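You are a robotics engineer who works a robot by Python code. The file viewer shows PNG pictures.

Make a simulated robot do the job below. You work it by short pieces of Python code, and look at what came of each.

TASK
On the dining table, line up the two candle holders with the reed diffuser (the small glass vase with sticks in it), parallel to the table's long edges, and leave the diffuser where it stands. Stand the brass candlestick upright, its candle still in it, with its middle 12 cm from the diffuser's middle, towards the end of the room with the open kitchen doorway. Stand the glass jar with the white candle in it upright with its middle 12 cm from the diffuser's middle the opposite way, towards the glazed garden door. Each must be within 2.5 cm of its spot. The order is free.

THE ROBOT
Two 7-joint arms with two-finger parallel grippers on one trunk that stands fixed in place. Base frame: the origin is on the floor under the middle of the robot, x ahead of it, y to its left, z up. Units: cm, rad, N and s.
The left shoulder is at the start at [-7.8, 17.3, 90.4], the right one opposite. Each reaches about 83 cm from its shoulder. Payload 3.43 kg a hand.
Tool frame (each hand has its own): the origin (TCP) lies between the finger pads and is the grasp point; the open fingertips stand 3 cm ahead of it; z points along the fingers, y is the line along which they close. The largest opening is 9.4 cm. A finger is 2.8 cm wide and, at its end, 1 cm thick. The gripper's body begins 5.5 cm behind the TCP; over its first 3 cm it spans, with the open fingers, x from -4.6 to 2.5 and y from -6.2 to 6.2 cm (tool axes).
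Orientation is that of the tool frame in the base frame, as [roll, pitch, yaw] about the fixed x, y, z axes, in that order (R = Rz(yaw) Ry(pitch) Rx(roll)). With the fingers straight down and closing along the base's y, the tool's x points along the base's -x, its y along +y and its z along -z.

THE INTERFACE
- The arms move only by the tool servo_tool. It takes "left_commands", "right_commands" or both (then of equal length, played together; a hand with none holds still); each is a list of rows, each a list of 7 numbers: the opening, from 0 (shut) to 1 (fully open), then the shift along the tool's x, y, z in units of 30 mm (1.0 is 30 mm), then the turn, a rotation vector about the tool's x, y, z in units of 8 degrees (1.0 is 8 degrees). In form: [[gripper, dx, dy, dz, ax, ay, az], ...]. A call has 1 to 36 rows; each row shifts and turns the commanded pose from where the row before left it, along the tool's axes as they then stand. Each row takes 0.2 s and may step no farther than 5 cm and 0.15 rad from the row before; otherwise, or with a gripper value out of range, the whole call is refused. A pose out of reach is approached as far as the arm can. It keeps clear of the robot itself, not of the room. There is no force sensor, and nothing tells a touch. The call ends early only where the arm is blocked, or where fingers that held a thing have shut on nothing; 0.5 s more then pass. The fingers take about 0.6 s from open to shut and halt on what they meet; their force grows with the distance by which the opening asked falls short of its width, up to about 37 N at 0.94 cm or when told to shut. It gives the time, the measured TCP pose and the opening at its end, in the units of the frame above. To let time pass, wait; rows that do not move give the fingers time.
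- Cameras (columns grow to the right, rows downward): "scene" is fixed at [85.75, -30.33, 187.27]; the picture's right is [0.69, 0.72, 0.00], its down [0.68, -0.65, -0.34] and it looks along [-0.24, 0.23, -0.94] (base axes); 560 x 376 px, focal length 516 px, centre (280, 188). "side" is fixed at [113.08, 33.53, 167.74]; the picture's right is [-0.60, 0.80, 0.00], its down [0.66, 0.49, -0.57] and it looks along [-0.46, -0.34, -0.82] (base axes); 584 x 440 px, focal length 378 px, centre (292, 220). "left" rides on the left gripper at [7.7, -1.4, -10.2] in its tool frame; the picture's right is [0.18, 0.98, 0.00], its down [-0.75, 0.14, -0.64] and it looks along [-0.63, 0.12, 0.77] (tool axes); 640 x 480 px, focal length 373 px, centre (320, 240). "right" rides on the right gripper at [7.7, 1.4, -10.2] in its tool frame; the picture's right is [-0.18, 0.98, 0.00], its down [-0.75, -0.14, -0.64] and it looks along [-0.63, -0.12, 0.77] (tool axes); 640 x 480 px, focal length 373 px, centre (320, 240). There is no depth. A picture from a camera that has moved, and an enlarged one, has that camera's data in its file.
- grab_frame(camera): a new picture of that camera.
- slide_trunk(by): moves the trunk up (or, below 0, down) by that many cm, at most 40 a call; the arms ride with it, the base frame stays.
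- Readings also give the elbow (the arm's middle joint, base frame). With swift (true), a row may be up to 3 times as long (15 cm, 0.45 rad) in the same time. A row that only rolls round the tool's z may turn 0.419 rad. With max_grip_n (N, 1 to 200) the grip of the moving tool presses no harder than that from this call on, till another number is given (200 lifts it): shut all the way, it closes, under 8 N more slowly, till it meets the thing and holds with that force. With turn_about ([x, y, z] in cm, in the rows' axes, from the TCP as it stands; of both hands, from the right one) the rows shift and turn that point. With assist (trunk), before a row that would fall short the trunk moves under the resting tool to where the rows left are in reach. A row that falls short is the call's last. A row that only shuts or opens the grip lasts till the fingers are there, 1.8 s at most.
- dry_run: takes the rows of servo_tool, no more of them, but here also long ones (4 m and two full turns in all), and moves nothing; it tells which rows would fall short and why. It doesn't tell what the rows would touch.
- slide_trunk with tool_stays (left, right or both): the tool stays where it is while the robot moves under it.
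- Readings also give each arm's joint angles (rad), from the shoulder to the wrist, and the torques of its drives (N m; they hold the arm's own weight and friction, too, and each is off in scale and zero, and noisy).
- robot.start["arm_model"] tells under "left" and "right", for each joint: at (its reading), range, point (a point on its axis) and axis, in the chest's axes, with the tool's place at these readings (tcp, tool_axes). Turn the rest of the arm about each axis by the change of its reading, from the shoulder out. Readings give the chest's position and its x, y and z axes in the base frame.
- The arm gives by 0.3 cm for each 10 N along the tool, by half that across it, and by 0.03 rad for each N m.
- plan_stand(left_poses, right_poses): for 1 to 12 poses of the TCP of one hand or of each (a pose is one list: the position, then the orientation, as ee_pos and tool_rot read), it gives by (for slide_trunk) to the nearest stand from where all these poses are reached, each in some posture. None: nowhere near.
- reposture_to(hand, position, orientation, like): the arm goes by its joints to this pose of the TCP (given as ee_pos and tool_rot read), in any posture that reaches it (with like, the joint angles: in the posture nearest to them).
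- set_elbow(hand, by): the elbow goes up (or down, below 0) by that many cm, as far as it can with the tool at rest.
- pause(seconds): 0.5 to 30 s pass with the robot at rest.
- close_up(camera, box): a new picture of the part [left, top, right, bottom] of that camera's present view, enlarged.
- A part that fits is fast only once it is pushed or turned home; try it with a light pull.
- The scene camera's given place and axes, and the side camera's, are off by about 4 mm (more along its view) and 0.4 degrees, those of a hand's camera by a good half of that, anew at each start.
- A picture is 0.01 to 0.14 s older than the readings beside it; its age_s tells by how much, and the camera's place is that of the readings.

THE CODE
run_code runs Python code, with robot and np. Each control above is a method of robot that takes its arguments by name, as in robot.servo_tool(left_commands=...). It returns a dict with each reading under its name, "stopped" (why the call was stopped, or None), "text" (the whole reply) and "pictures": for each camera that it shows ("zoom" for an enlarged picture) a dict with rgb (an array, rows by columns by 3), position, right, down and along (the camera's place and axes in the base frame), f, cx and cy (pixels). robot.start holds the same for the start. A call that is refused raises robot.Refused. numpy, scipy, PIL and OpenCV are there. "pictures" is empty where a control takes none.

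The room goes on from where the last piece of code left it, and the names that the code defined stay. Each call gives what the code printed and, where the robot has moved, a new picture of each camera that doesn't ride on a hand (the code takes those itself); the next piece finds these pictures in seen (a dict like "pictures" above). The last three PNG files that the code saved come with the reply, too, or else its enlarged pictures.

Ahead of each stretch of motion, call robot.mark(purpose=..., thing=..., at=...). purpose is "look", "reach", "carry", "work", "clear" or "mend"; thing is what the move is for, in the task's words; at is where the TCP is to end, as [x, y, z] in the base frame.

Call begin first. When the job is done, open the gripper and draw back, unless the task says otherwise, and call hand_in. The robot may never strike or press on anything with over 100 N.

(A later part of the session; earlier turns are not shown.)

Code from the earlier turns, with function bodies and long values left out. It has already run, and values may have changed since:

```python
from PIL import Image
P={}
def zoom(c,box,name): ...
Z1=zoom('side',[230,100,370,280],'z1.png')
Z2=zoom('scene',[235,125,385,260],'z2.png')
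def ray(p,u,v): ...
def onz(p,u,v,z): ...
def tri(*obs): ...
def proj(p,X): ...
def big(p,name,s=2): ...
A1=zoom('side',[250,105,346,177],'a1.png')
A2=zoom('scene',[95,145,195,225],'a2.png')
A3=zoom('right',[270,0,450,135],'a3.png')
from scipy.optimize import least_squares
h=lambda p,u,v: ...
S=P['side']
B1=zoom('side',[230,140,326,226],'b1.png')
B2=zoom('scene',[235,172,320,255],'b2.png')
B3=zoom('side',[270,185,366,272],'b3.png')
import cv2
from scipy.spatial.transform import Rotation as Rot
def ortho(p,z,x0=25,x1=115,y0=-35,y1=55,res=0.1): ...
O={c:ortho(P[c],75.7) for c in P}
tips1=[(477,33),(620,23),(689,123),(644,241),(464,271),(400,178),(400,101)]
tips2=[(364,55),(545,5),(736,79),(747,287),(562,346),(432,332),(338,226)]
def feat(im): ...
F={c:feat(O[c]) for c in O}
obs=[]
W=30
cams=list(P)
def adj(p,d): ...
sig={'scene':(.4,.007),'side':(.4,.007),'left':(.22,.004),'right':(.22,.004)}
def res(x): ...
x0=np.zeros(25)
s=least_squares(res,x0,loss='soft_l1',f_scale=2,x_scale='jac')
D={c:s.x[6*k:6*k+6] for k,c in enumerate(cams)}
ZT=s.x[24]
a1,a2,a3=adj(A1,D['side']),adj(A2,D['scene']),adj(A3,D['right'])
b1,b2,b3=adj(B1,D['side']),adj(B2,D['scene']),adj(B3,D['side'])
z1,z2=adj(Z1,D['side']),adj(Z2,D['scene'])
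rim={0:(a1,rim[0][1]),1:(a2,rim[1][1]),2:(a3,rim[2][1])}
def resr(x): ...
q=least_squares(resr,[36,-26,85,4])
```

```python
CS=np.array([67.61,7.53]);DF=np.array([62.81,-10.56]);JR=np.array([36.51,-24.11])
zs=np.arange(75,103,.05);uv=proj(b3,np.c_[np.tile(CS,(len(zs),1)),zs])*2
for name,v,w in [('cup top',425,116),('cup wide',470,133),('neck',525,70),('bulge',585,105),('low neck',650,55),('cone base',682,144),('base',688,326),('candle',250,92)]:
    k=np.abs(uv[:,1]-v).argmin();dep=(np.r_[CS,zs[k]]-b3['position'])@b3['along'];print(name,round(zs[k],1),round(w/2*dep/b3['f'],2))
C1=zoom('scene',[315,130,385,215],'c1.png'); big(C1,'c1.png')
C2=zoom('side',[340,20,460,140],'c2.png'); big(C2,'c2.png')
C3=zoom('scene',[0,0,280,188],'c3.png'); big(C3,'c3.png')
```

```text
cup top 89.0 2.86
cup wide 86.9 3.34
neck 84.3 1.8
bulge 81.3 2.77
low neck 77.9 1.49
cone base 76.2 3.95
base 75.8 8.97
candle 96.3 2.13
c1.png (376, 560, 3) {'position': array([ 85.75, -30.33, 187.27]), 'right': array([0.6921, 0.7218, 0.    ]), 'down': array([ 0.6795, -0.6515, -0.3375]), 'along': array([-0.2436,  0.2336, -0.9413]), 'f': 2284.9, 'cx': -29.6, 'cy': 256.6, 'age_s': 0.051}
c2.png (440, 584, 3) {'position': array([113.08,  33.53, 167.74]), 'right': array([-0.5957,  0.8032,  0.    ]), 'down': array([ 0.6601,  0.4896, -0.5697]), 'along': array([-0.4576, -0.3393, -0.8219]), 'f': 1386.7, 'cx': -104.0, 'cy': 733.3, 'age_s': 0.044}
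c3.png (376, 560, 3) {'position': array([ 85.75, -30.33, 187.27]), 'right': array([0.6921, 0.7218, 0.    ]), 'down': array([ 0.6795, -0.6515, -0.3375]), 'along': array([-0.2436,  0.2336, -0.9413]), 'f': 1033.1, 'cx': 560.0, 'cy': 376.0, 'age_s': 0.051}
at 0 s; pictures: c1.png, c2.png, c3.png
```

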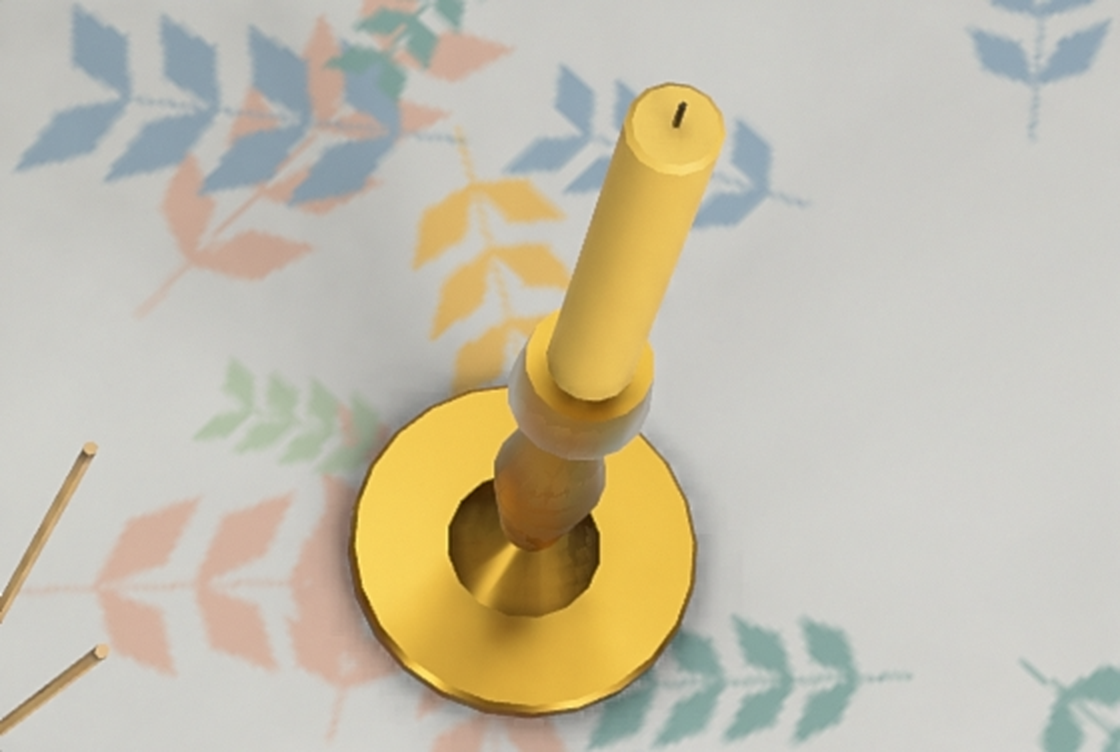

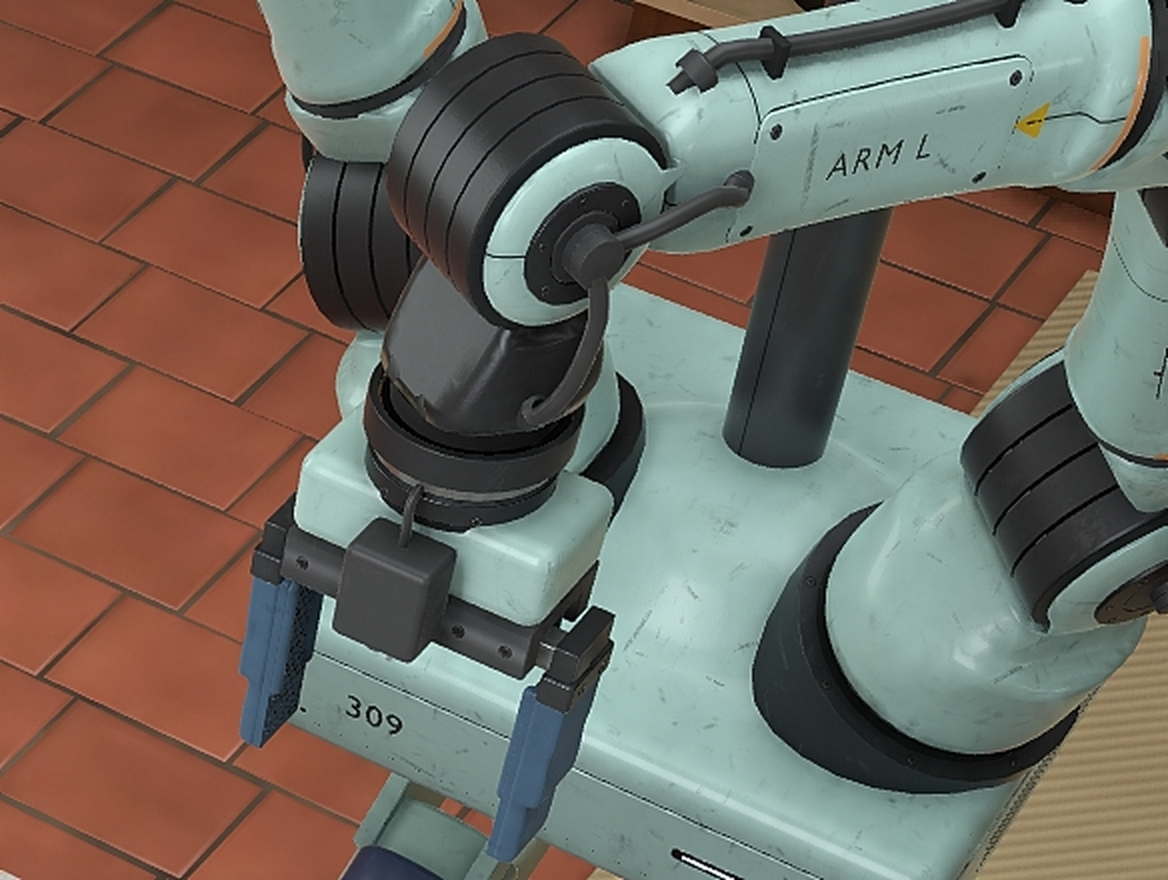

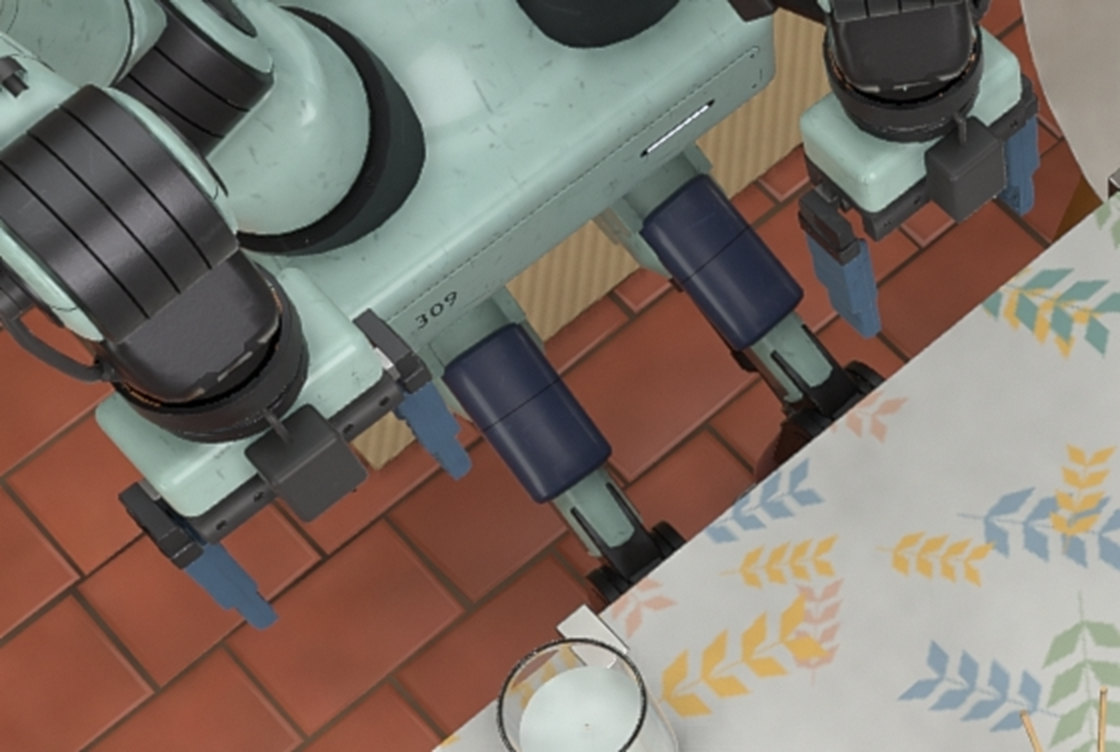

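```python
from scipy.spatial.transform import Slerp
from scipy.interpolate import BSpline
last=dict(robot.start)
def pose(hand): return np.array(last[hand+'_ee_pos'],float),Rot.from_euler('xyz',last[hand+'_tool_rot'])
def ori(dip,yaw):
    d,y=np.radians([dip,yaw]);z=np.array([np.cos(d)*np.cos(y),np.cos(d)*np.sin(y),-np.sin(d)]);yy=np.array([-np.sin(y),np.cos(y),0])
    return Rot.from_matrix(np.c_[np.cross(yy,z),yy,z])
def torows(p,R,seq):
    rows=[]
    for g,q,Q in seq:
        rows.append([float(g)]+list(map(float,R.inv().apply(q-p)/3))+list(map(float,(R.inv()*Q).as_rotvec()/np.radians(8))));p,R=q,Q
    return rows
def curve(ctrl,R0,R1,n,g0,g1,rot_end=1.0):
    c=np.array(ctrl,float);k=min(3,len(c)-1)
    t=np.r_[np.zeros(k),np.linspace(0,1,len(c)-k+1),np.ones(k)]
    pts=BSpline(t,c,k)(np.linspace(0,1,600));L=np.r_[0,np.cumsum(np.linalg.norm(np.diff(pts,axis=0),axis=1))]
    sl=Slerp([0,1],Rot.concatenate([R0,R1]));seq=[];ss=lambda u:u*u*(3-2*u)
    for i in range(1,n+1):
        s=ss(i/n);r=ss(min(1,i/n/rot_end))
        seq.append((g0+(g1-g0)*r,np.array([np.interp(s*L[-1],L,pts[:,a]) for a in range(3)]),sl(r)))
    return seq
def go(hand,seq,**kw):
    global last
    r=robot.servo_tool(**{hand+'_commands':torows(*pose(hand),seq)},**kw);last=r;print(r['text']);return r
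def dry(hand,seq): print(robot.dry_run(**{hand+'_commands':torows(*pose(hand),seq)})['text'])
RJ=ori(52,8);JG=np.r_[JR,81.6];JT=np.r_[DF+[0,-12],81.6]
JP=JG-5*RJ.apply([0,0,1])+[0,0,3.5]
p,R=pose('right')
dry('right',curve([p,JP],R,RJ,9,1,1)+[(1,JG,RJ),(1,JG+[0,0,4],RJ),(1,(JG+JT)/2+[0,0,4],RJ),(1,JT+[0,0,4],RJ),(1,JT,RJ),(1,JT-12*RJ.apply([0,0,1]),RJ)])
RC=ori(20,-22);CG=np.r_[CS,87.1];CT=np.r_[DF+[0,12],87.1];CP=CG-8*RC.apply([0,0,1])
p,R=pose('left')
dry('left',curve([p,CP],R,RC,15,1,.75)+[(1,CG,RC),(1,CG+[0,0,2.5],RC),(1,CT+[0,0,2.5],RC),(1,CT,RC),(1,CT-12*RC.apply([0,0,1]),RC)])
print(JP,CP)
```

```text
every row is in reach
every row is in reach
[ 33.4616505  -24.53841758  89.04005377] [60.63985739 10.34612041 89.83616115]
at 0 s; pictures: scene, side
```

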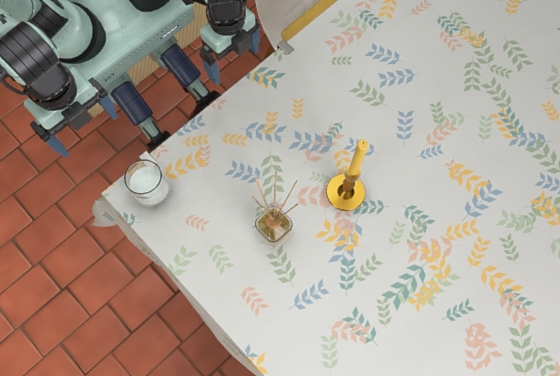

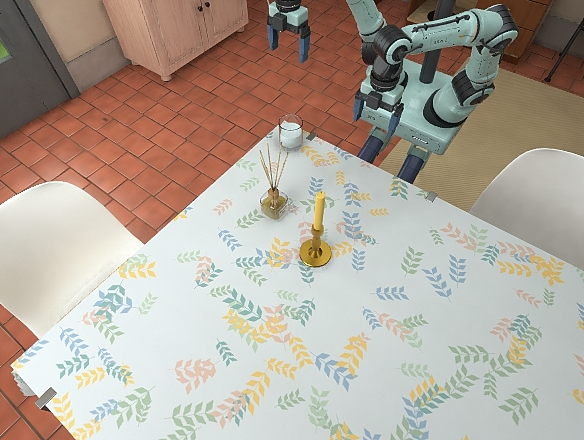

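```python
robot.mark(purpose='reach',thing='glass jar with the white candle',at=JG.tolist())
p,R=pose('right')
go('right',curve([p,[32.2,-25.3,97],JP],R,RJ,10,1,1))
H=robot.grab_frame(camera='right')['pictures']['right']
def overlay(p,circles,name,s=2):
    im=cv2.resize(p['rgb'],None,fx=s,fy=s,interpolation=cv2.INTER_CUBIC)
    a=np.linspace(0,2*np.pi,48,endpoint=False)
    for c,z,r in circles:
        for u,v in proj(p,np.c_[c[0]+r*np.cos(a),c[1]+r*np.sin(a),np.full(48,z)])*s: cv2.circle(im,(int(u),int(v)),2,(255,0,0),-1)
    Image.fromarray(im).save(name)
overlay(H,[(JR,84.47,4),(JR,ZT,4)],'h.png')
```

```text
time: 2.5
left_ee_pos: [36.27, 3.69, 99.95]
left_tool_rot: [3.142, 0.0, -3.142]
left_gripper_width: 9.4
left_joint angles: [-0.611, 0.391, -0.014, 1.215, -0.389, 1.573, 0.571]
left_joint torques: [-6.35, -10.4, 3.09, -6.47, 0.07, 0.06, 0.14]
left_elbow: [10.53, 18.44, 117.15]
right_ee_pos: [33.63, -24.41, 89.08]
right_tool_rot: [3.138, 0.663, -3.001]
right_gripper_width: 9.41
right_joint angles: [0.098, -0.185, 0.037, 2.225, -0.37, 0.26, -0.052]
right_joint torques: [-2.15, -6.62, 2.54, -4.27, 0.0, -0.49, -0.05]
right_elbow: [-4.85, -28.01, 121.03]
right joints allow a turn about the tool's z of: [4.538, -3.665]
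trunk travel left (down, up): [-18.0, 15.6]
chest position: [-10.76, 0.05, 90.84]
chest axes: [[0.9819, 0.0, -0.1894], [0.0, 1.0, 0.0], [0.1894, 0.0, 0.9819]]
at 2 s; pictures: scene, side, h.png
```

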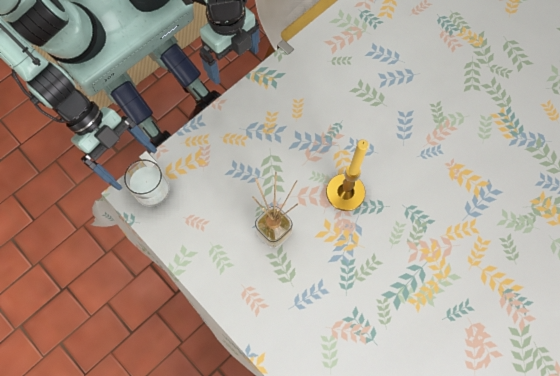

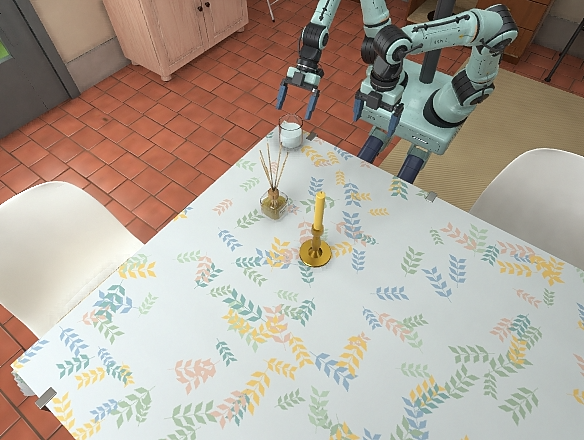

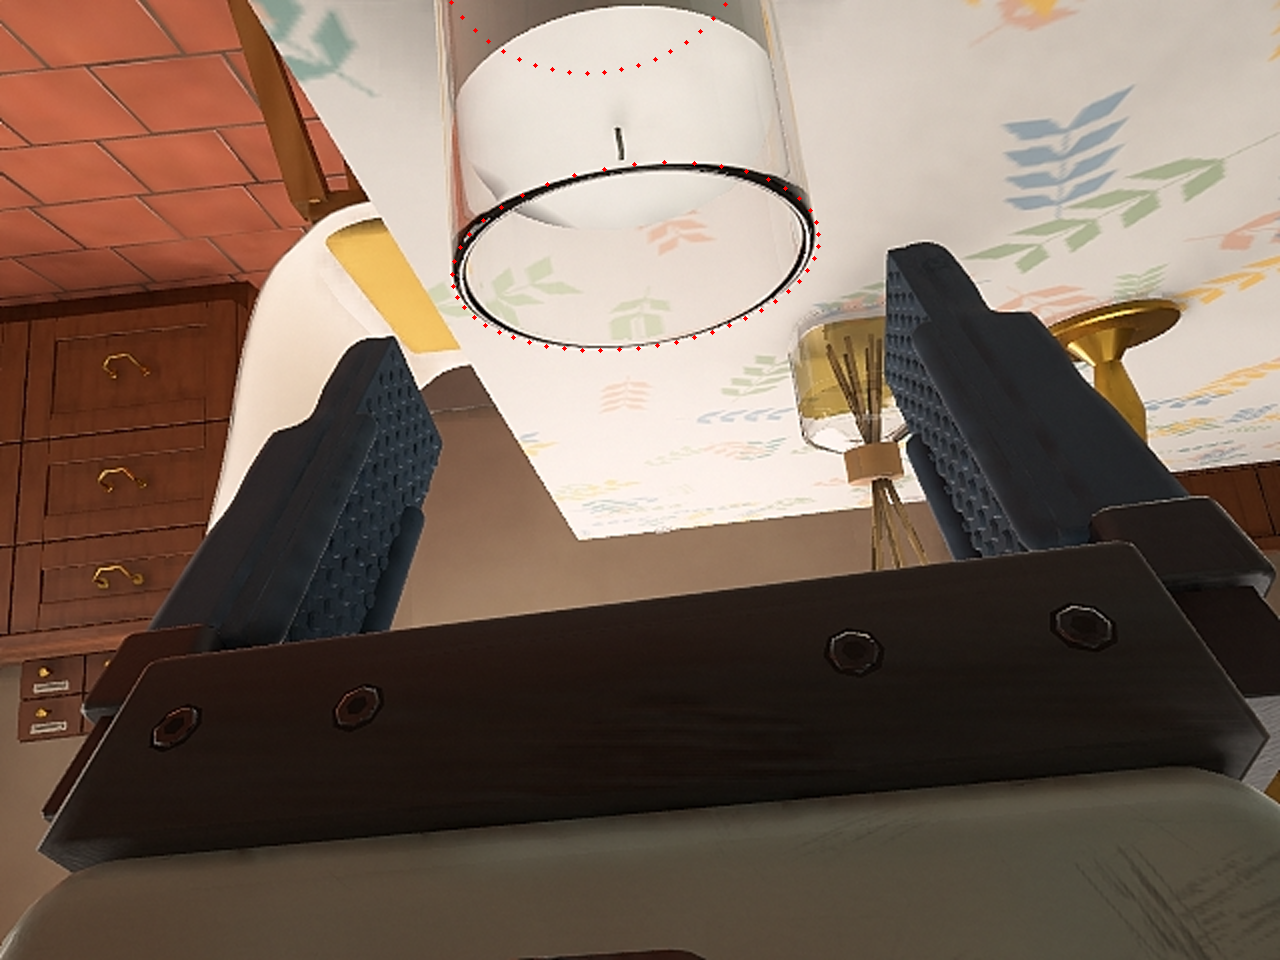

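```python
p,R=pose('right')
go('right',curve([p,JG],R,RJ,6,1,1)+[(1,JG,RJ),(0,JG,RJ)],max_grip_n=25)
H=robot.grab_frame(camera='right')['pictures']['right']
overlay(H,[(JR,84.47,4),(JR,ZT,4)],'h.png')
q=zoom('side',[250,85,360,170],'q.png'); big(q,'q.png')
```

```text
time: 5.3
left_ee_pos: [36.27, 3.69, 99.94]
left_tool_rot: [3.142, 0.0, -3.142]
left_gripper_width: 9.4
left_joint angles: [-0.611, 0.391, -0.014, 1.213, -0.389, 1.573, 0.571]
left_joint torques: [-6.15, -10.59, 2.94, -7.12, 0.12, -0.07, 0.15]
left_elbow: [10.53, 18.44, 117.15]
right_ee_pos: [36.57, -24.15, 81.53]
right_tool_rot: [3.141, 0.663, -3.004]
right_gripper_width: 8.31
right_joint angles: [0.415, 0.051, 0.309, 2.227, -1.571, 0.077, 1.117]
right_joint torques: [-2.47, -9.44, 3.26, -3.39, -0.07, -0.22, -0.04]
right_elbow: [2.67, -29.18, 118.29]
right joints allow a turn about the tool's z of: [1.92, -4.189]
trunk travel left (down, up): [-18.0, 15.6]
chest position: [-10.75, 0.05, 90.83]
chest axes: [[0.9819, 0.0, -0.1895], [0.0, 1.0, 0.0], [0.1895, 0.0, 0.9819]]
q.png (440, 584, 3) {'position': array([113.08,  33.53, 167.74]), 'right': array([-0.5957,  0.8032,  0.    ]), 'down': array([ 0.6601,  0.4896, -0.5697]), 'along': array([-0.4576, -0.3393, -0.8219]), 'f': 1957.6, 'cx': 224.7, 'cy': 698.8, 'age_s': 0.038}
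at 5 s; pictures: scene, side, h.png, q.png
```

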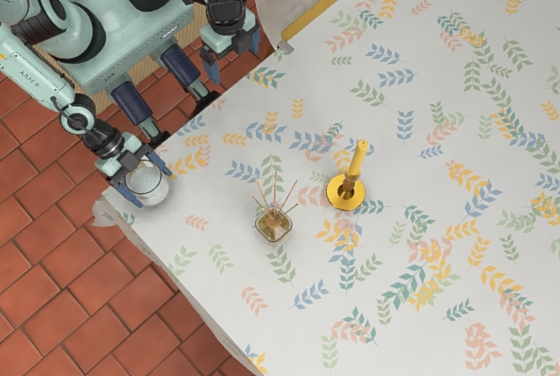

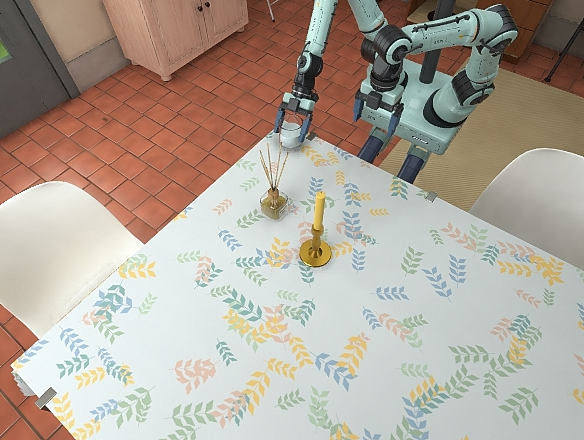

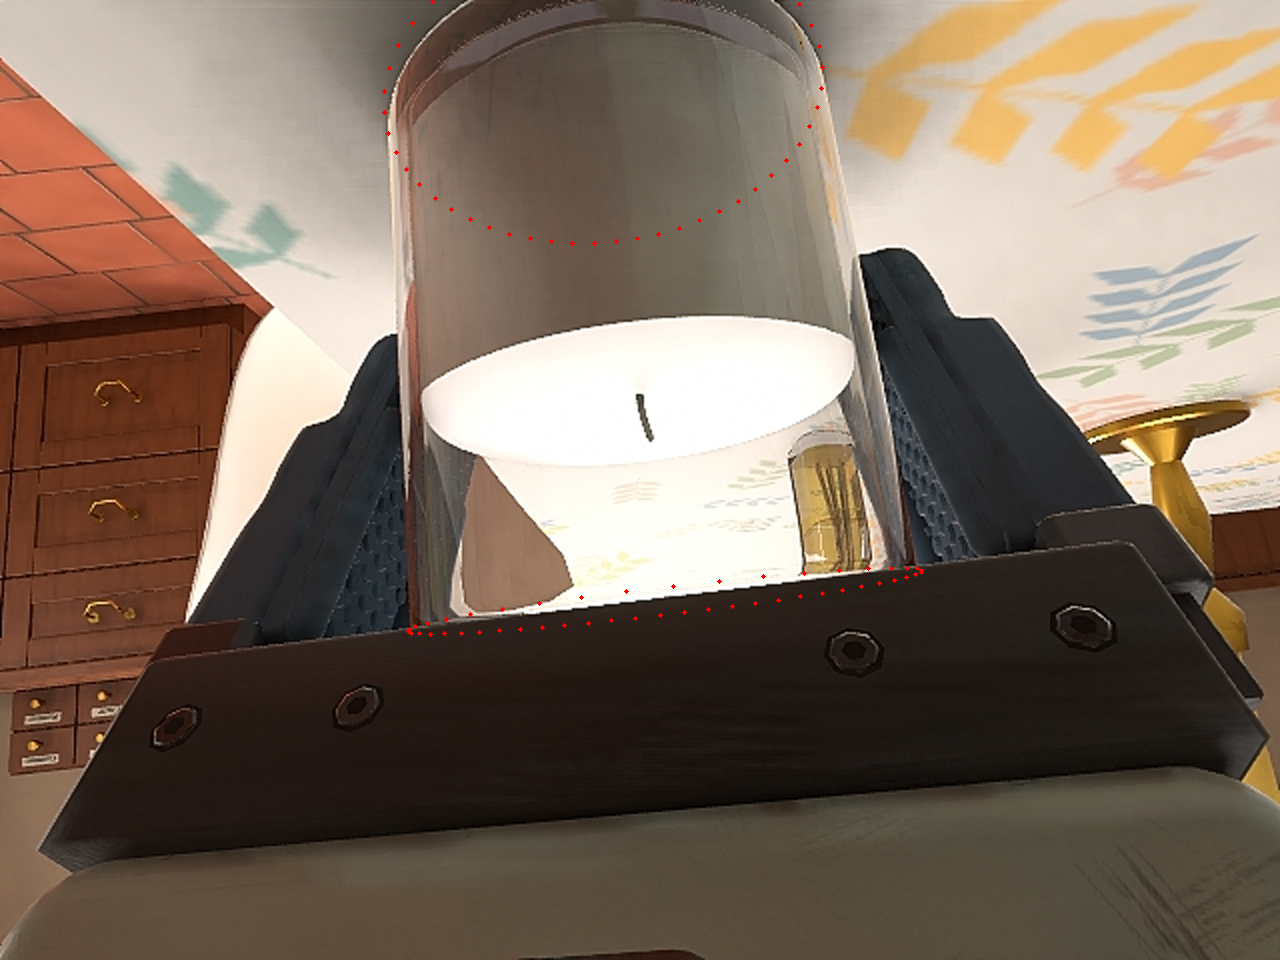

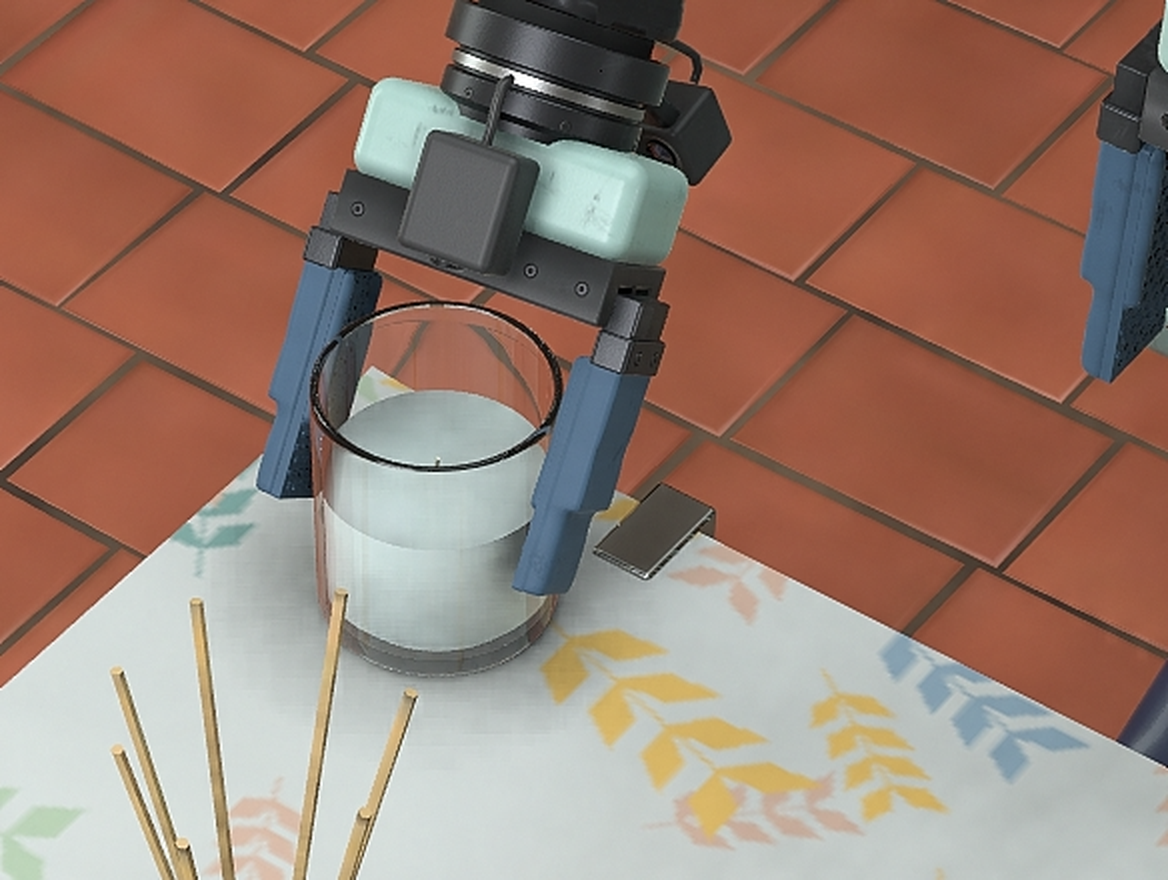

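```python
r=robot.grab_frame(camera='right');print(r['text']);H0=r['pictures']['right']
p,R=pose('right');JG2=p.copy()
JT2=p+np.r_[DF+[0,-12]-JR,0]
carry=curve([p,p+[0,0,4.5],(p+JT2)/2+[0,-.5,5],JT2+[0,0,4.5],JT2+[0,0,.8]],R,R,16,0,0)
dry('right',carry);print(JT2,np.round([c[1] for c in carry],1))
```

```text
taken
every row is in reach
[ 62.87 -22.6   81.53] [[ 36.6 -24.1  81.9]
 [ 36.8 -24.1  82.8]
 [ 37.6 -24.1  84.1]
 [ 39.2 -24.1  85.1]
 [ 41.4 -24.   85.8]
 [ 43.9 -23.9  86.1]
 [ 46.6 -23.8  86.2]
 [ 49.5 -23.6  86.3]
 [ 52.3 -23.5  86.3]
 [ 55.  -23.3  86.2]
 [ 57.6 -23.1  85.9]
 [ 59.8 -22.9  85.4]
 [ 61.5 -22.7  84.6]
 [ 62.6 -22.6  83.6]
 [ 62.9 -22.6  82.7]
 [ 62.9 -22.6  82.3]]
at 5 s; pictures: scene, side
```

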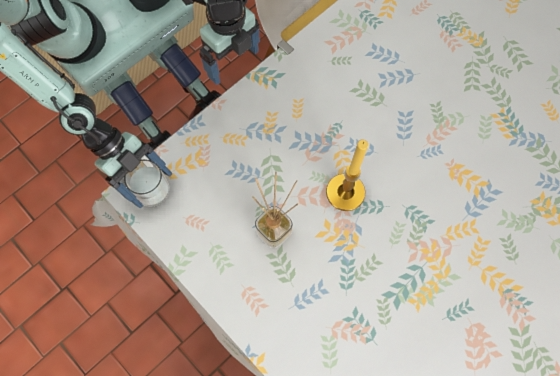

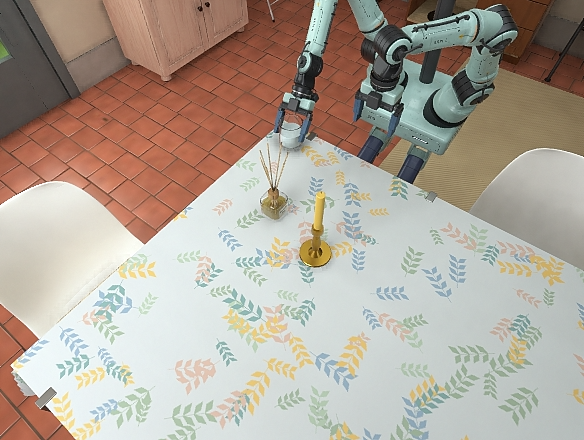

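```python
robot.mark(purpose='carry',thing='glass jar with the white candle',at=JT2.tolist())
go('right',carry)
H=robot.grab_frame(camera='right')['pictures']['right']
Image.fromarray(np.hstack([H0['rgb'],H['rgb']])).save('h.png')
q=adj(zoom('side',[200,130,320,225],'q.png'),D['side']); overlay(q,[(DF+[0,-12],85.27,4),(DF+[0,-12],ZT+.8,4)],'q.png')
q=adj(zoom('scene',[180,185,310,300],'q2.png'),D['scene']); overlay(q,[(DF+[0,-12],85.27,4),(DF+[0,-12],ZT+.8,4)],'q2.png')
```

```text
time: 8.9
left_ee_pos: [36.3, 3.68, 99.93]
left_tool_rot: [3.142, 0.0, -3.142]
left_gripper_width: 9.4
left_joint angles: [-0.611, 0.391, -0.014, 1.213, -0.389, 1.573, 0.571]
left_joint torques: [-6.01, -10.4, 2.79, -6.86, 0.06, 0.0, 0.15]
left_elbow: [10.53, 18.44, 117.15]
right_ee_pos: [62.85, -22.67, 82.35]
right_tool_rot: [-3.14, 0.663, -3.004]
right_gripper_width: 8.31
right_joint angles: [0.188, 0.824, 0.433, 0.89, -0.726, 0.686, 0.052]
right_joint torques: [-5.34, -19.96, 5.91, -4.84, -0.03, -0.89, -0.04]
right_elbow: [20.77, -27.18, 102.5]
right joints allow a turn about the tool's z of: [3.665, -3.142]
trunk travel left (down, up): [-18.0, 15.6]
chest position: [-10.73, 0.04, 90.84]
chest axes: [[0.9818, 0.0, -0.1898], [0.0, 1.0, 0.0001], [0.1898, -0.0001, 0.9818]]
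q.png (440, 584, 3) {'position': array([113.08,  33.53, 167.74]), 'right': array([-0.5957,  0.8032,  0.    ]), 'down': array([ 0.6601,  0.4896, -0.5697]), 'along': array([-0.4576, -0.3393, -0.8219]), 'f': 1751.6, 'cx': 440.2, 'cy': 416.8, 'age_s': 0.083}
q2.png (376, 560, 3) {'position': array([ 85.75, -30.33, 187.27]), 'right': array([0.6921, 0.7218, 0.    ]), 'down': array([ 0.6795, -0.6515, -0.3375]), 'along': array([-0.2436,  0.2336, -0.9413]), 'f': 1688.8, 'cx': 394.4, 'cy': 9.8, 'age_s': 0.09}
at 9 s; pictures: scene, side, h.png, q.png, q2.png
```

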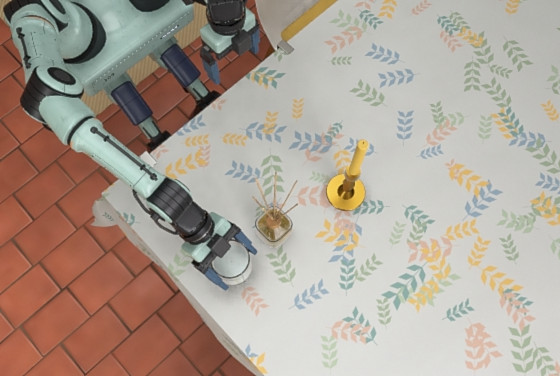

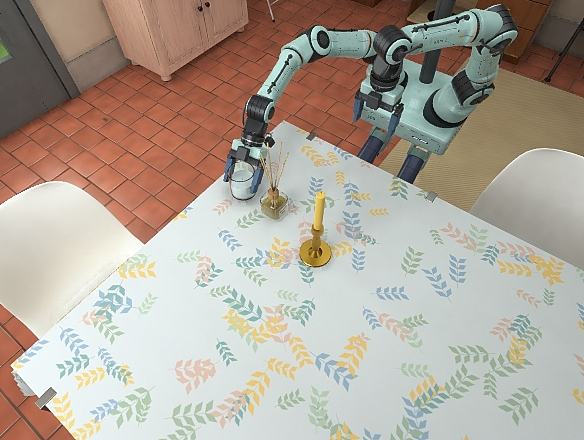

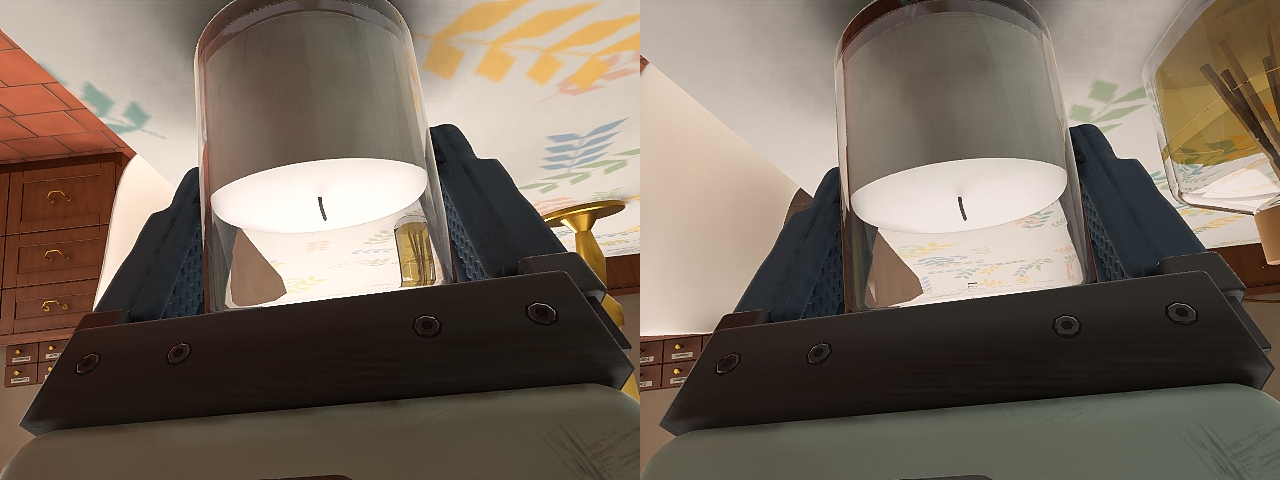

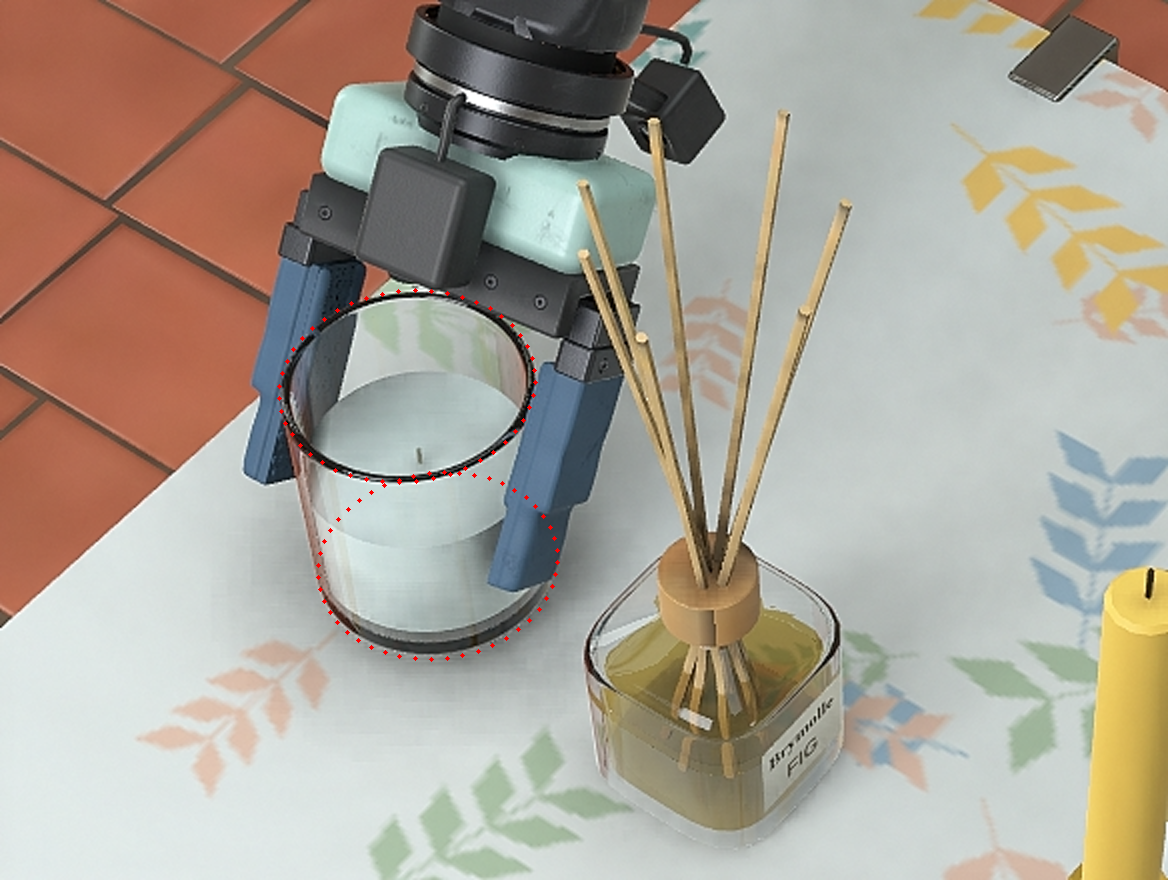

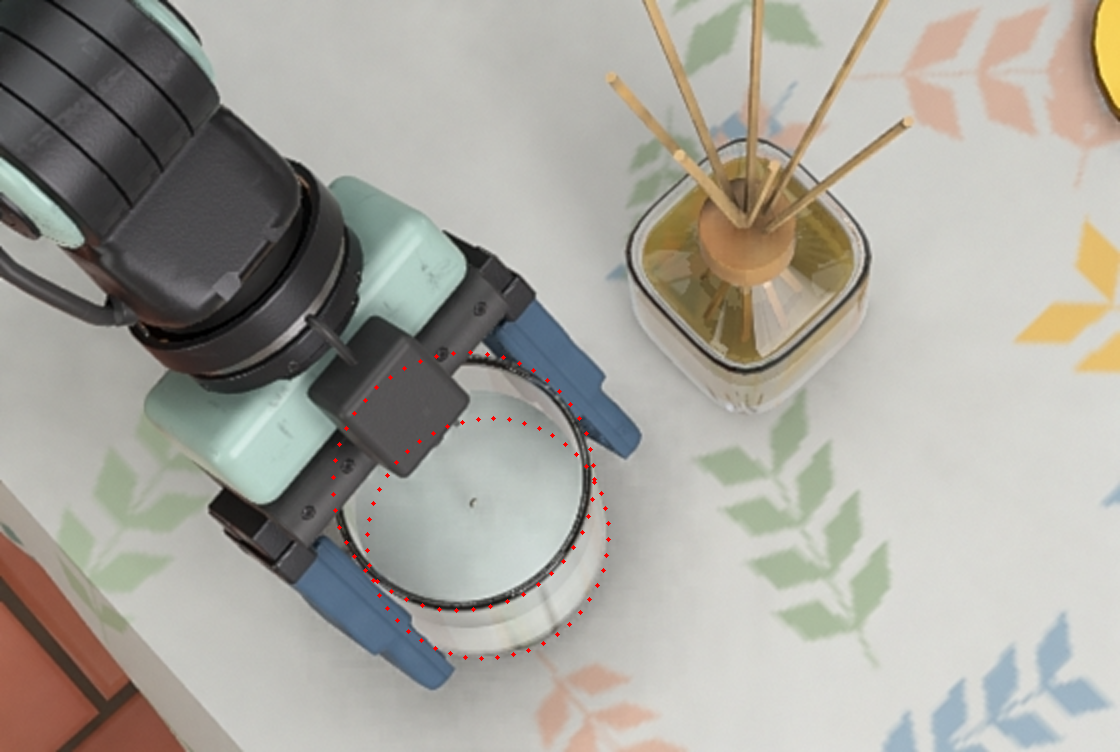

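```python
p,R=pose('right')
dn=np.r_[p[:2],81.47]
go('right',curve([p,dn],R,R,3,0,0))
assert last['stopped'] is None
p,R=pose('right');zt=R.apply([0,0,1]);hz=np.r_[zt[:2],0]/np.hypot(*zt[:2])
end=p-17*hz+[0,0,15]
robot.mark(purpose='clear',thing='glass jar with the white candle',at=end.tolist())
go('right',[(1,p,R)]+curve([p,p-9*zt,end],R,R,10,1,1))
q=adj(zoom('side',[200,130,320,225],'q.png'),D['side']); overlay(q,[(DF+[0,-12],84.47,4),(DF+[0,-12],ZT,4)],'q.png')
```

```text
time: 10.1
left_ee_pos: [36.3, 3.69, 99.93]
left_tool_rot: [3.142, 0.0, -3.142]
left_gripper_width: 9.4
left_joint angles: [-0.611, 0.391, -0.014, 1.213, -0.389, 1.573, 0.571]
left_joint torques: [-5.85, -10.55, 3.03, -6.49, 0.17, 0.02, 0.19]
left_elbow: [10.53, 18.44, 117.15]
right_ee_pos: [62.63, -22.72, 81.53]
right_tool_rot: [3.141, 0.663, -3.004]
right_gripper_width: 8.31
right_joint angles: [0.194, 0.826, 0.428, 0.906, -0.728, 0.667, 0.058]
right_joint torques: [-5.42, -18.57, 5.36, -4.68, -0.08, -0.51, -0.09]
right_elbow: [20.42, -27.4, 102.31]
right joints allow a turn about the tool's z of: [3.665, -3.142]
trunk travel left (down, up): [-18.0, 15.6]
chest position: [-10.73, 0.05, 90.84]
chest axes: [[0.9818, 0.0, -0.1897], [0.0, 1.0, 0.0], [0.1897, 0.0, 0.9818]]
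time: 13.0
left_ee_pos: [36.27, 3.69, 99.94]
left_tool_rot: [3.142, 0.0, -3.142]
left_gripper_width: 9.4
left_joint angles: [-0.611, 0.391, -0.014, 1.211, -0.389, 1.574, 0.569]
left_joint torques: [-5.99, -10.87, 3.04, -6.48, 0.05, -0.04, 0.16]
left_elbow: [10.31, 18.65, 117.04]
right_ee_pos: [45.81, -25.05, 96.64]
right_tool_rot: [3.141, 0.663, -3.004]
right_gripper_width: 9.41
right_joint angles: [0.48, 0.091, 0.562, 1.632, -0.422, 0.618, -0.003]
right_joint torques: [-3.0, -11.96, 4.2, -4.59, 0.07, -0.39, -0.02]
right_elbow: [3.7, -29.24, 118.17]
right joints allow a turn about the tool's z of: [2.967, -3.491]
trunk travel left (down, up): [-18.0, 15.6]
chest position: [-10.76, 0.05, 90.79]
chest axes: [[0.9819, 0.0, -0.1896], [0.0, 1.0, 0.0], [0.1896, 0.0, 0.9819]]
q.png (440, 584, 3) {'position': array([113.08,  33.53, 167.74]), 'right': array([-0.5957,  0.8032,  0.    ]), 'down': array([ 0.6601,  0.4896, -0.5697]), 'along': array([-0.4576, -0.3393, -0.8219]), 'f': 1751.6, 'cx': 440.2, 'cy': 416.8, 'age_s': 0.048}
at 13 s; pictures: scene, side, q.png
```

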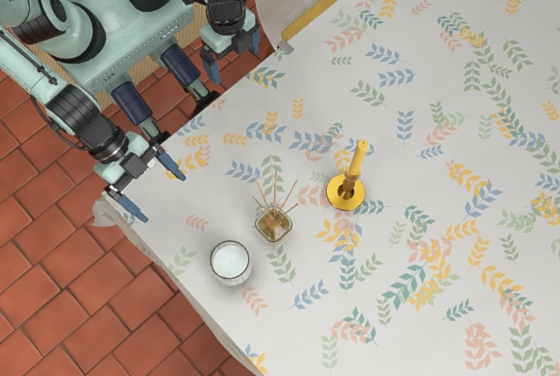

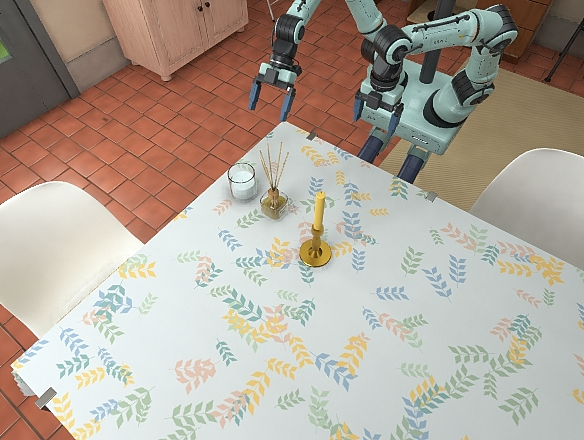

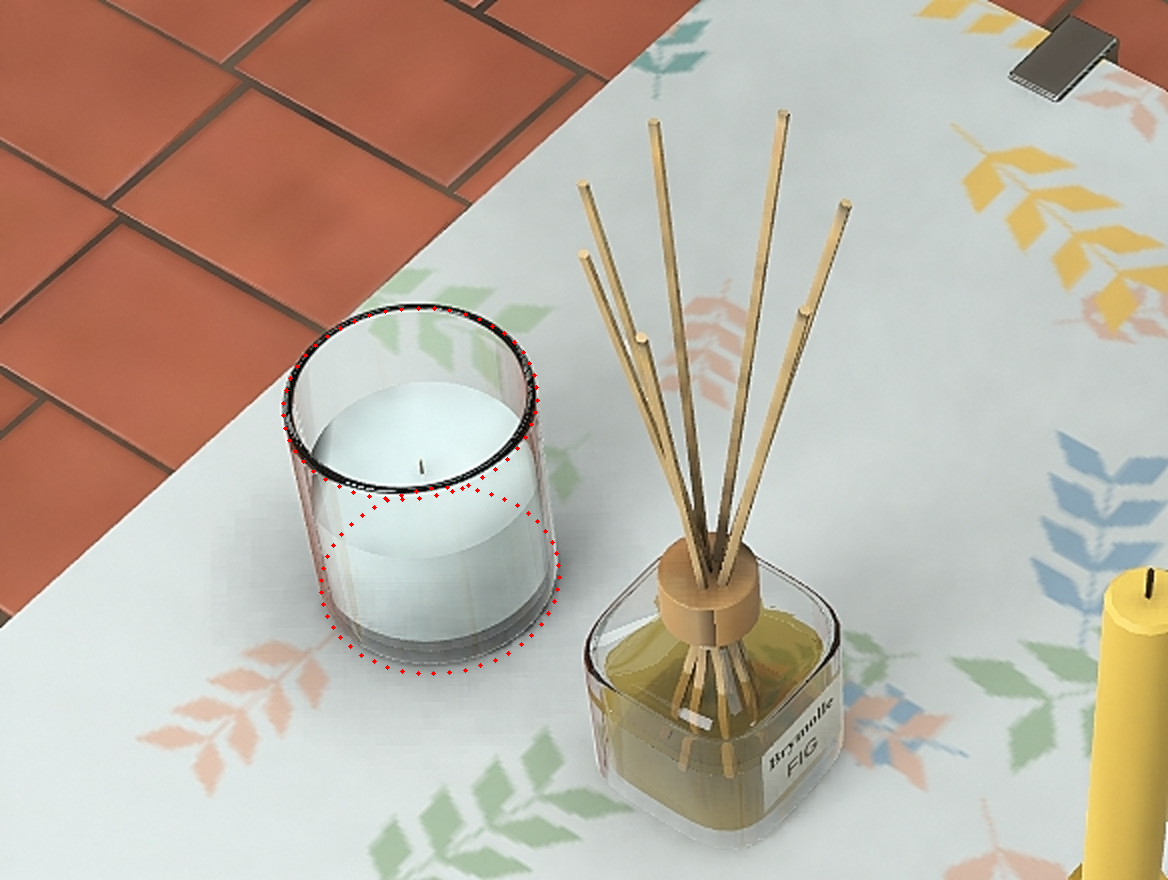

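```python
robot.mark(purpose='reach',thing='brass candlestick',at=CG.tolist())
p,R=pose('left')
seq=curve([p,CP-9*RC.apply([0,0,1])+[0,-1.5,0],CP],R,RC,14,1,.75)
dry('left',seq)
go('left',seq)
H=robot.grab_frame(camera='left')['pictures']['left']
overlay(H,[(CS,86.9,1.67),(CS,89,1.43),(CS,75.9,4.5)],'h.png')
q=zoom('side',[270,140,410,275],'q.png'); big(q,'q.png')
```

```text
every row is in reach
time: 16.5
left_ee_pos: [60.52, 10.6, 89.99]
left_tool_rot: [-3.129, 1.226, 2.766]
left_gripper_width: 7.0
left_joint angles: [0.042, 0.578, 0.218, 1.459, -0.628, -0.19, 0.056]
left_joint torques: [-6.68, -14.79, 4.46, -6.69, 0.16, -1.04, 0.12]
left_elbow: [16.69, 26.17, 109.67]
right_ee_pos: [45.82, -25.07, 96.64]
right_tool_rot: [3.141, 0.663, -3.004]
right_gripper_width: 9.41
right_joint angles: [0.478, 0.093, 0.562, 1.632, -0.422, 0.62, -0.003]
right_joint torques: [-2.96, -11.84, 4.21, -5.02, -0.04, -0.48, 0.01]
right_elbow: [3.81, -29.27, 118.05]
left joints allow a turn about the tool's z of: [5.236, -6.109]
trunk travel left (down, up): [-18.0, 15.6]
chest position: [-10.76, 0.05, 90.79]
chest axes: [[0.9819, 0.0, -0.1896], [0.0, 1.0, 0.0001], [0.1896, -0.0001, 0.9819]]
q.png (440, 584, 3) {'position': array([113.08,  33.53, 167.74]), 'right': array([-0.5957,  0.8032,  0.    ]), 'down': array([ 0.6601,  0.4896, -0.5697]), 'along': array([-0.4576, -0.3393, -0.8219]), 'f': 1232.6, 'cx': 135.6, 'cy': 260.7, 'age_s': 0.08}
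at 17 s; pictures: scene, side, h.png, q.png
```

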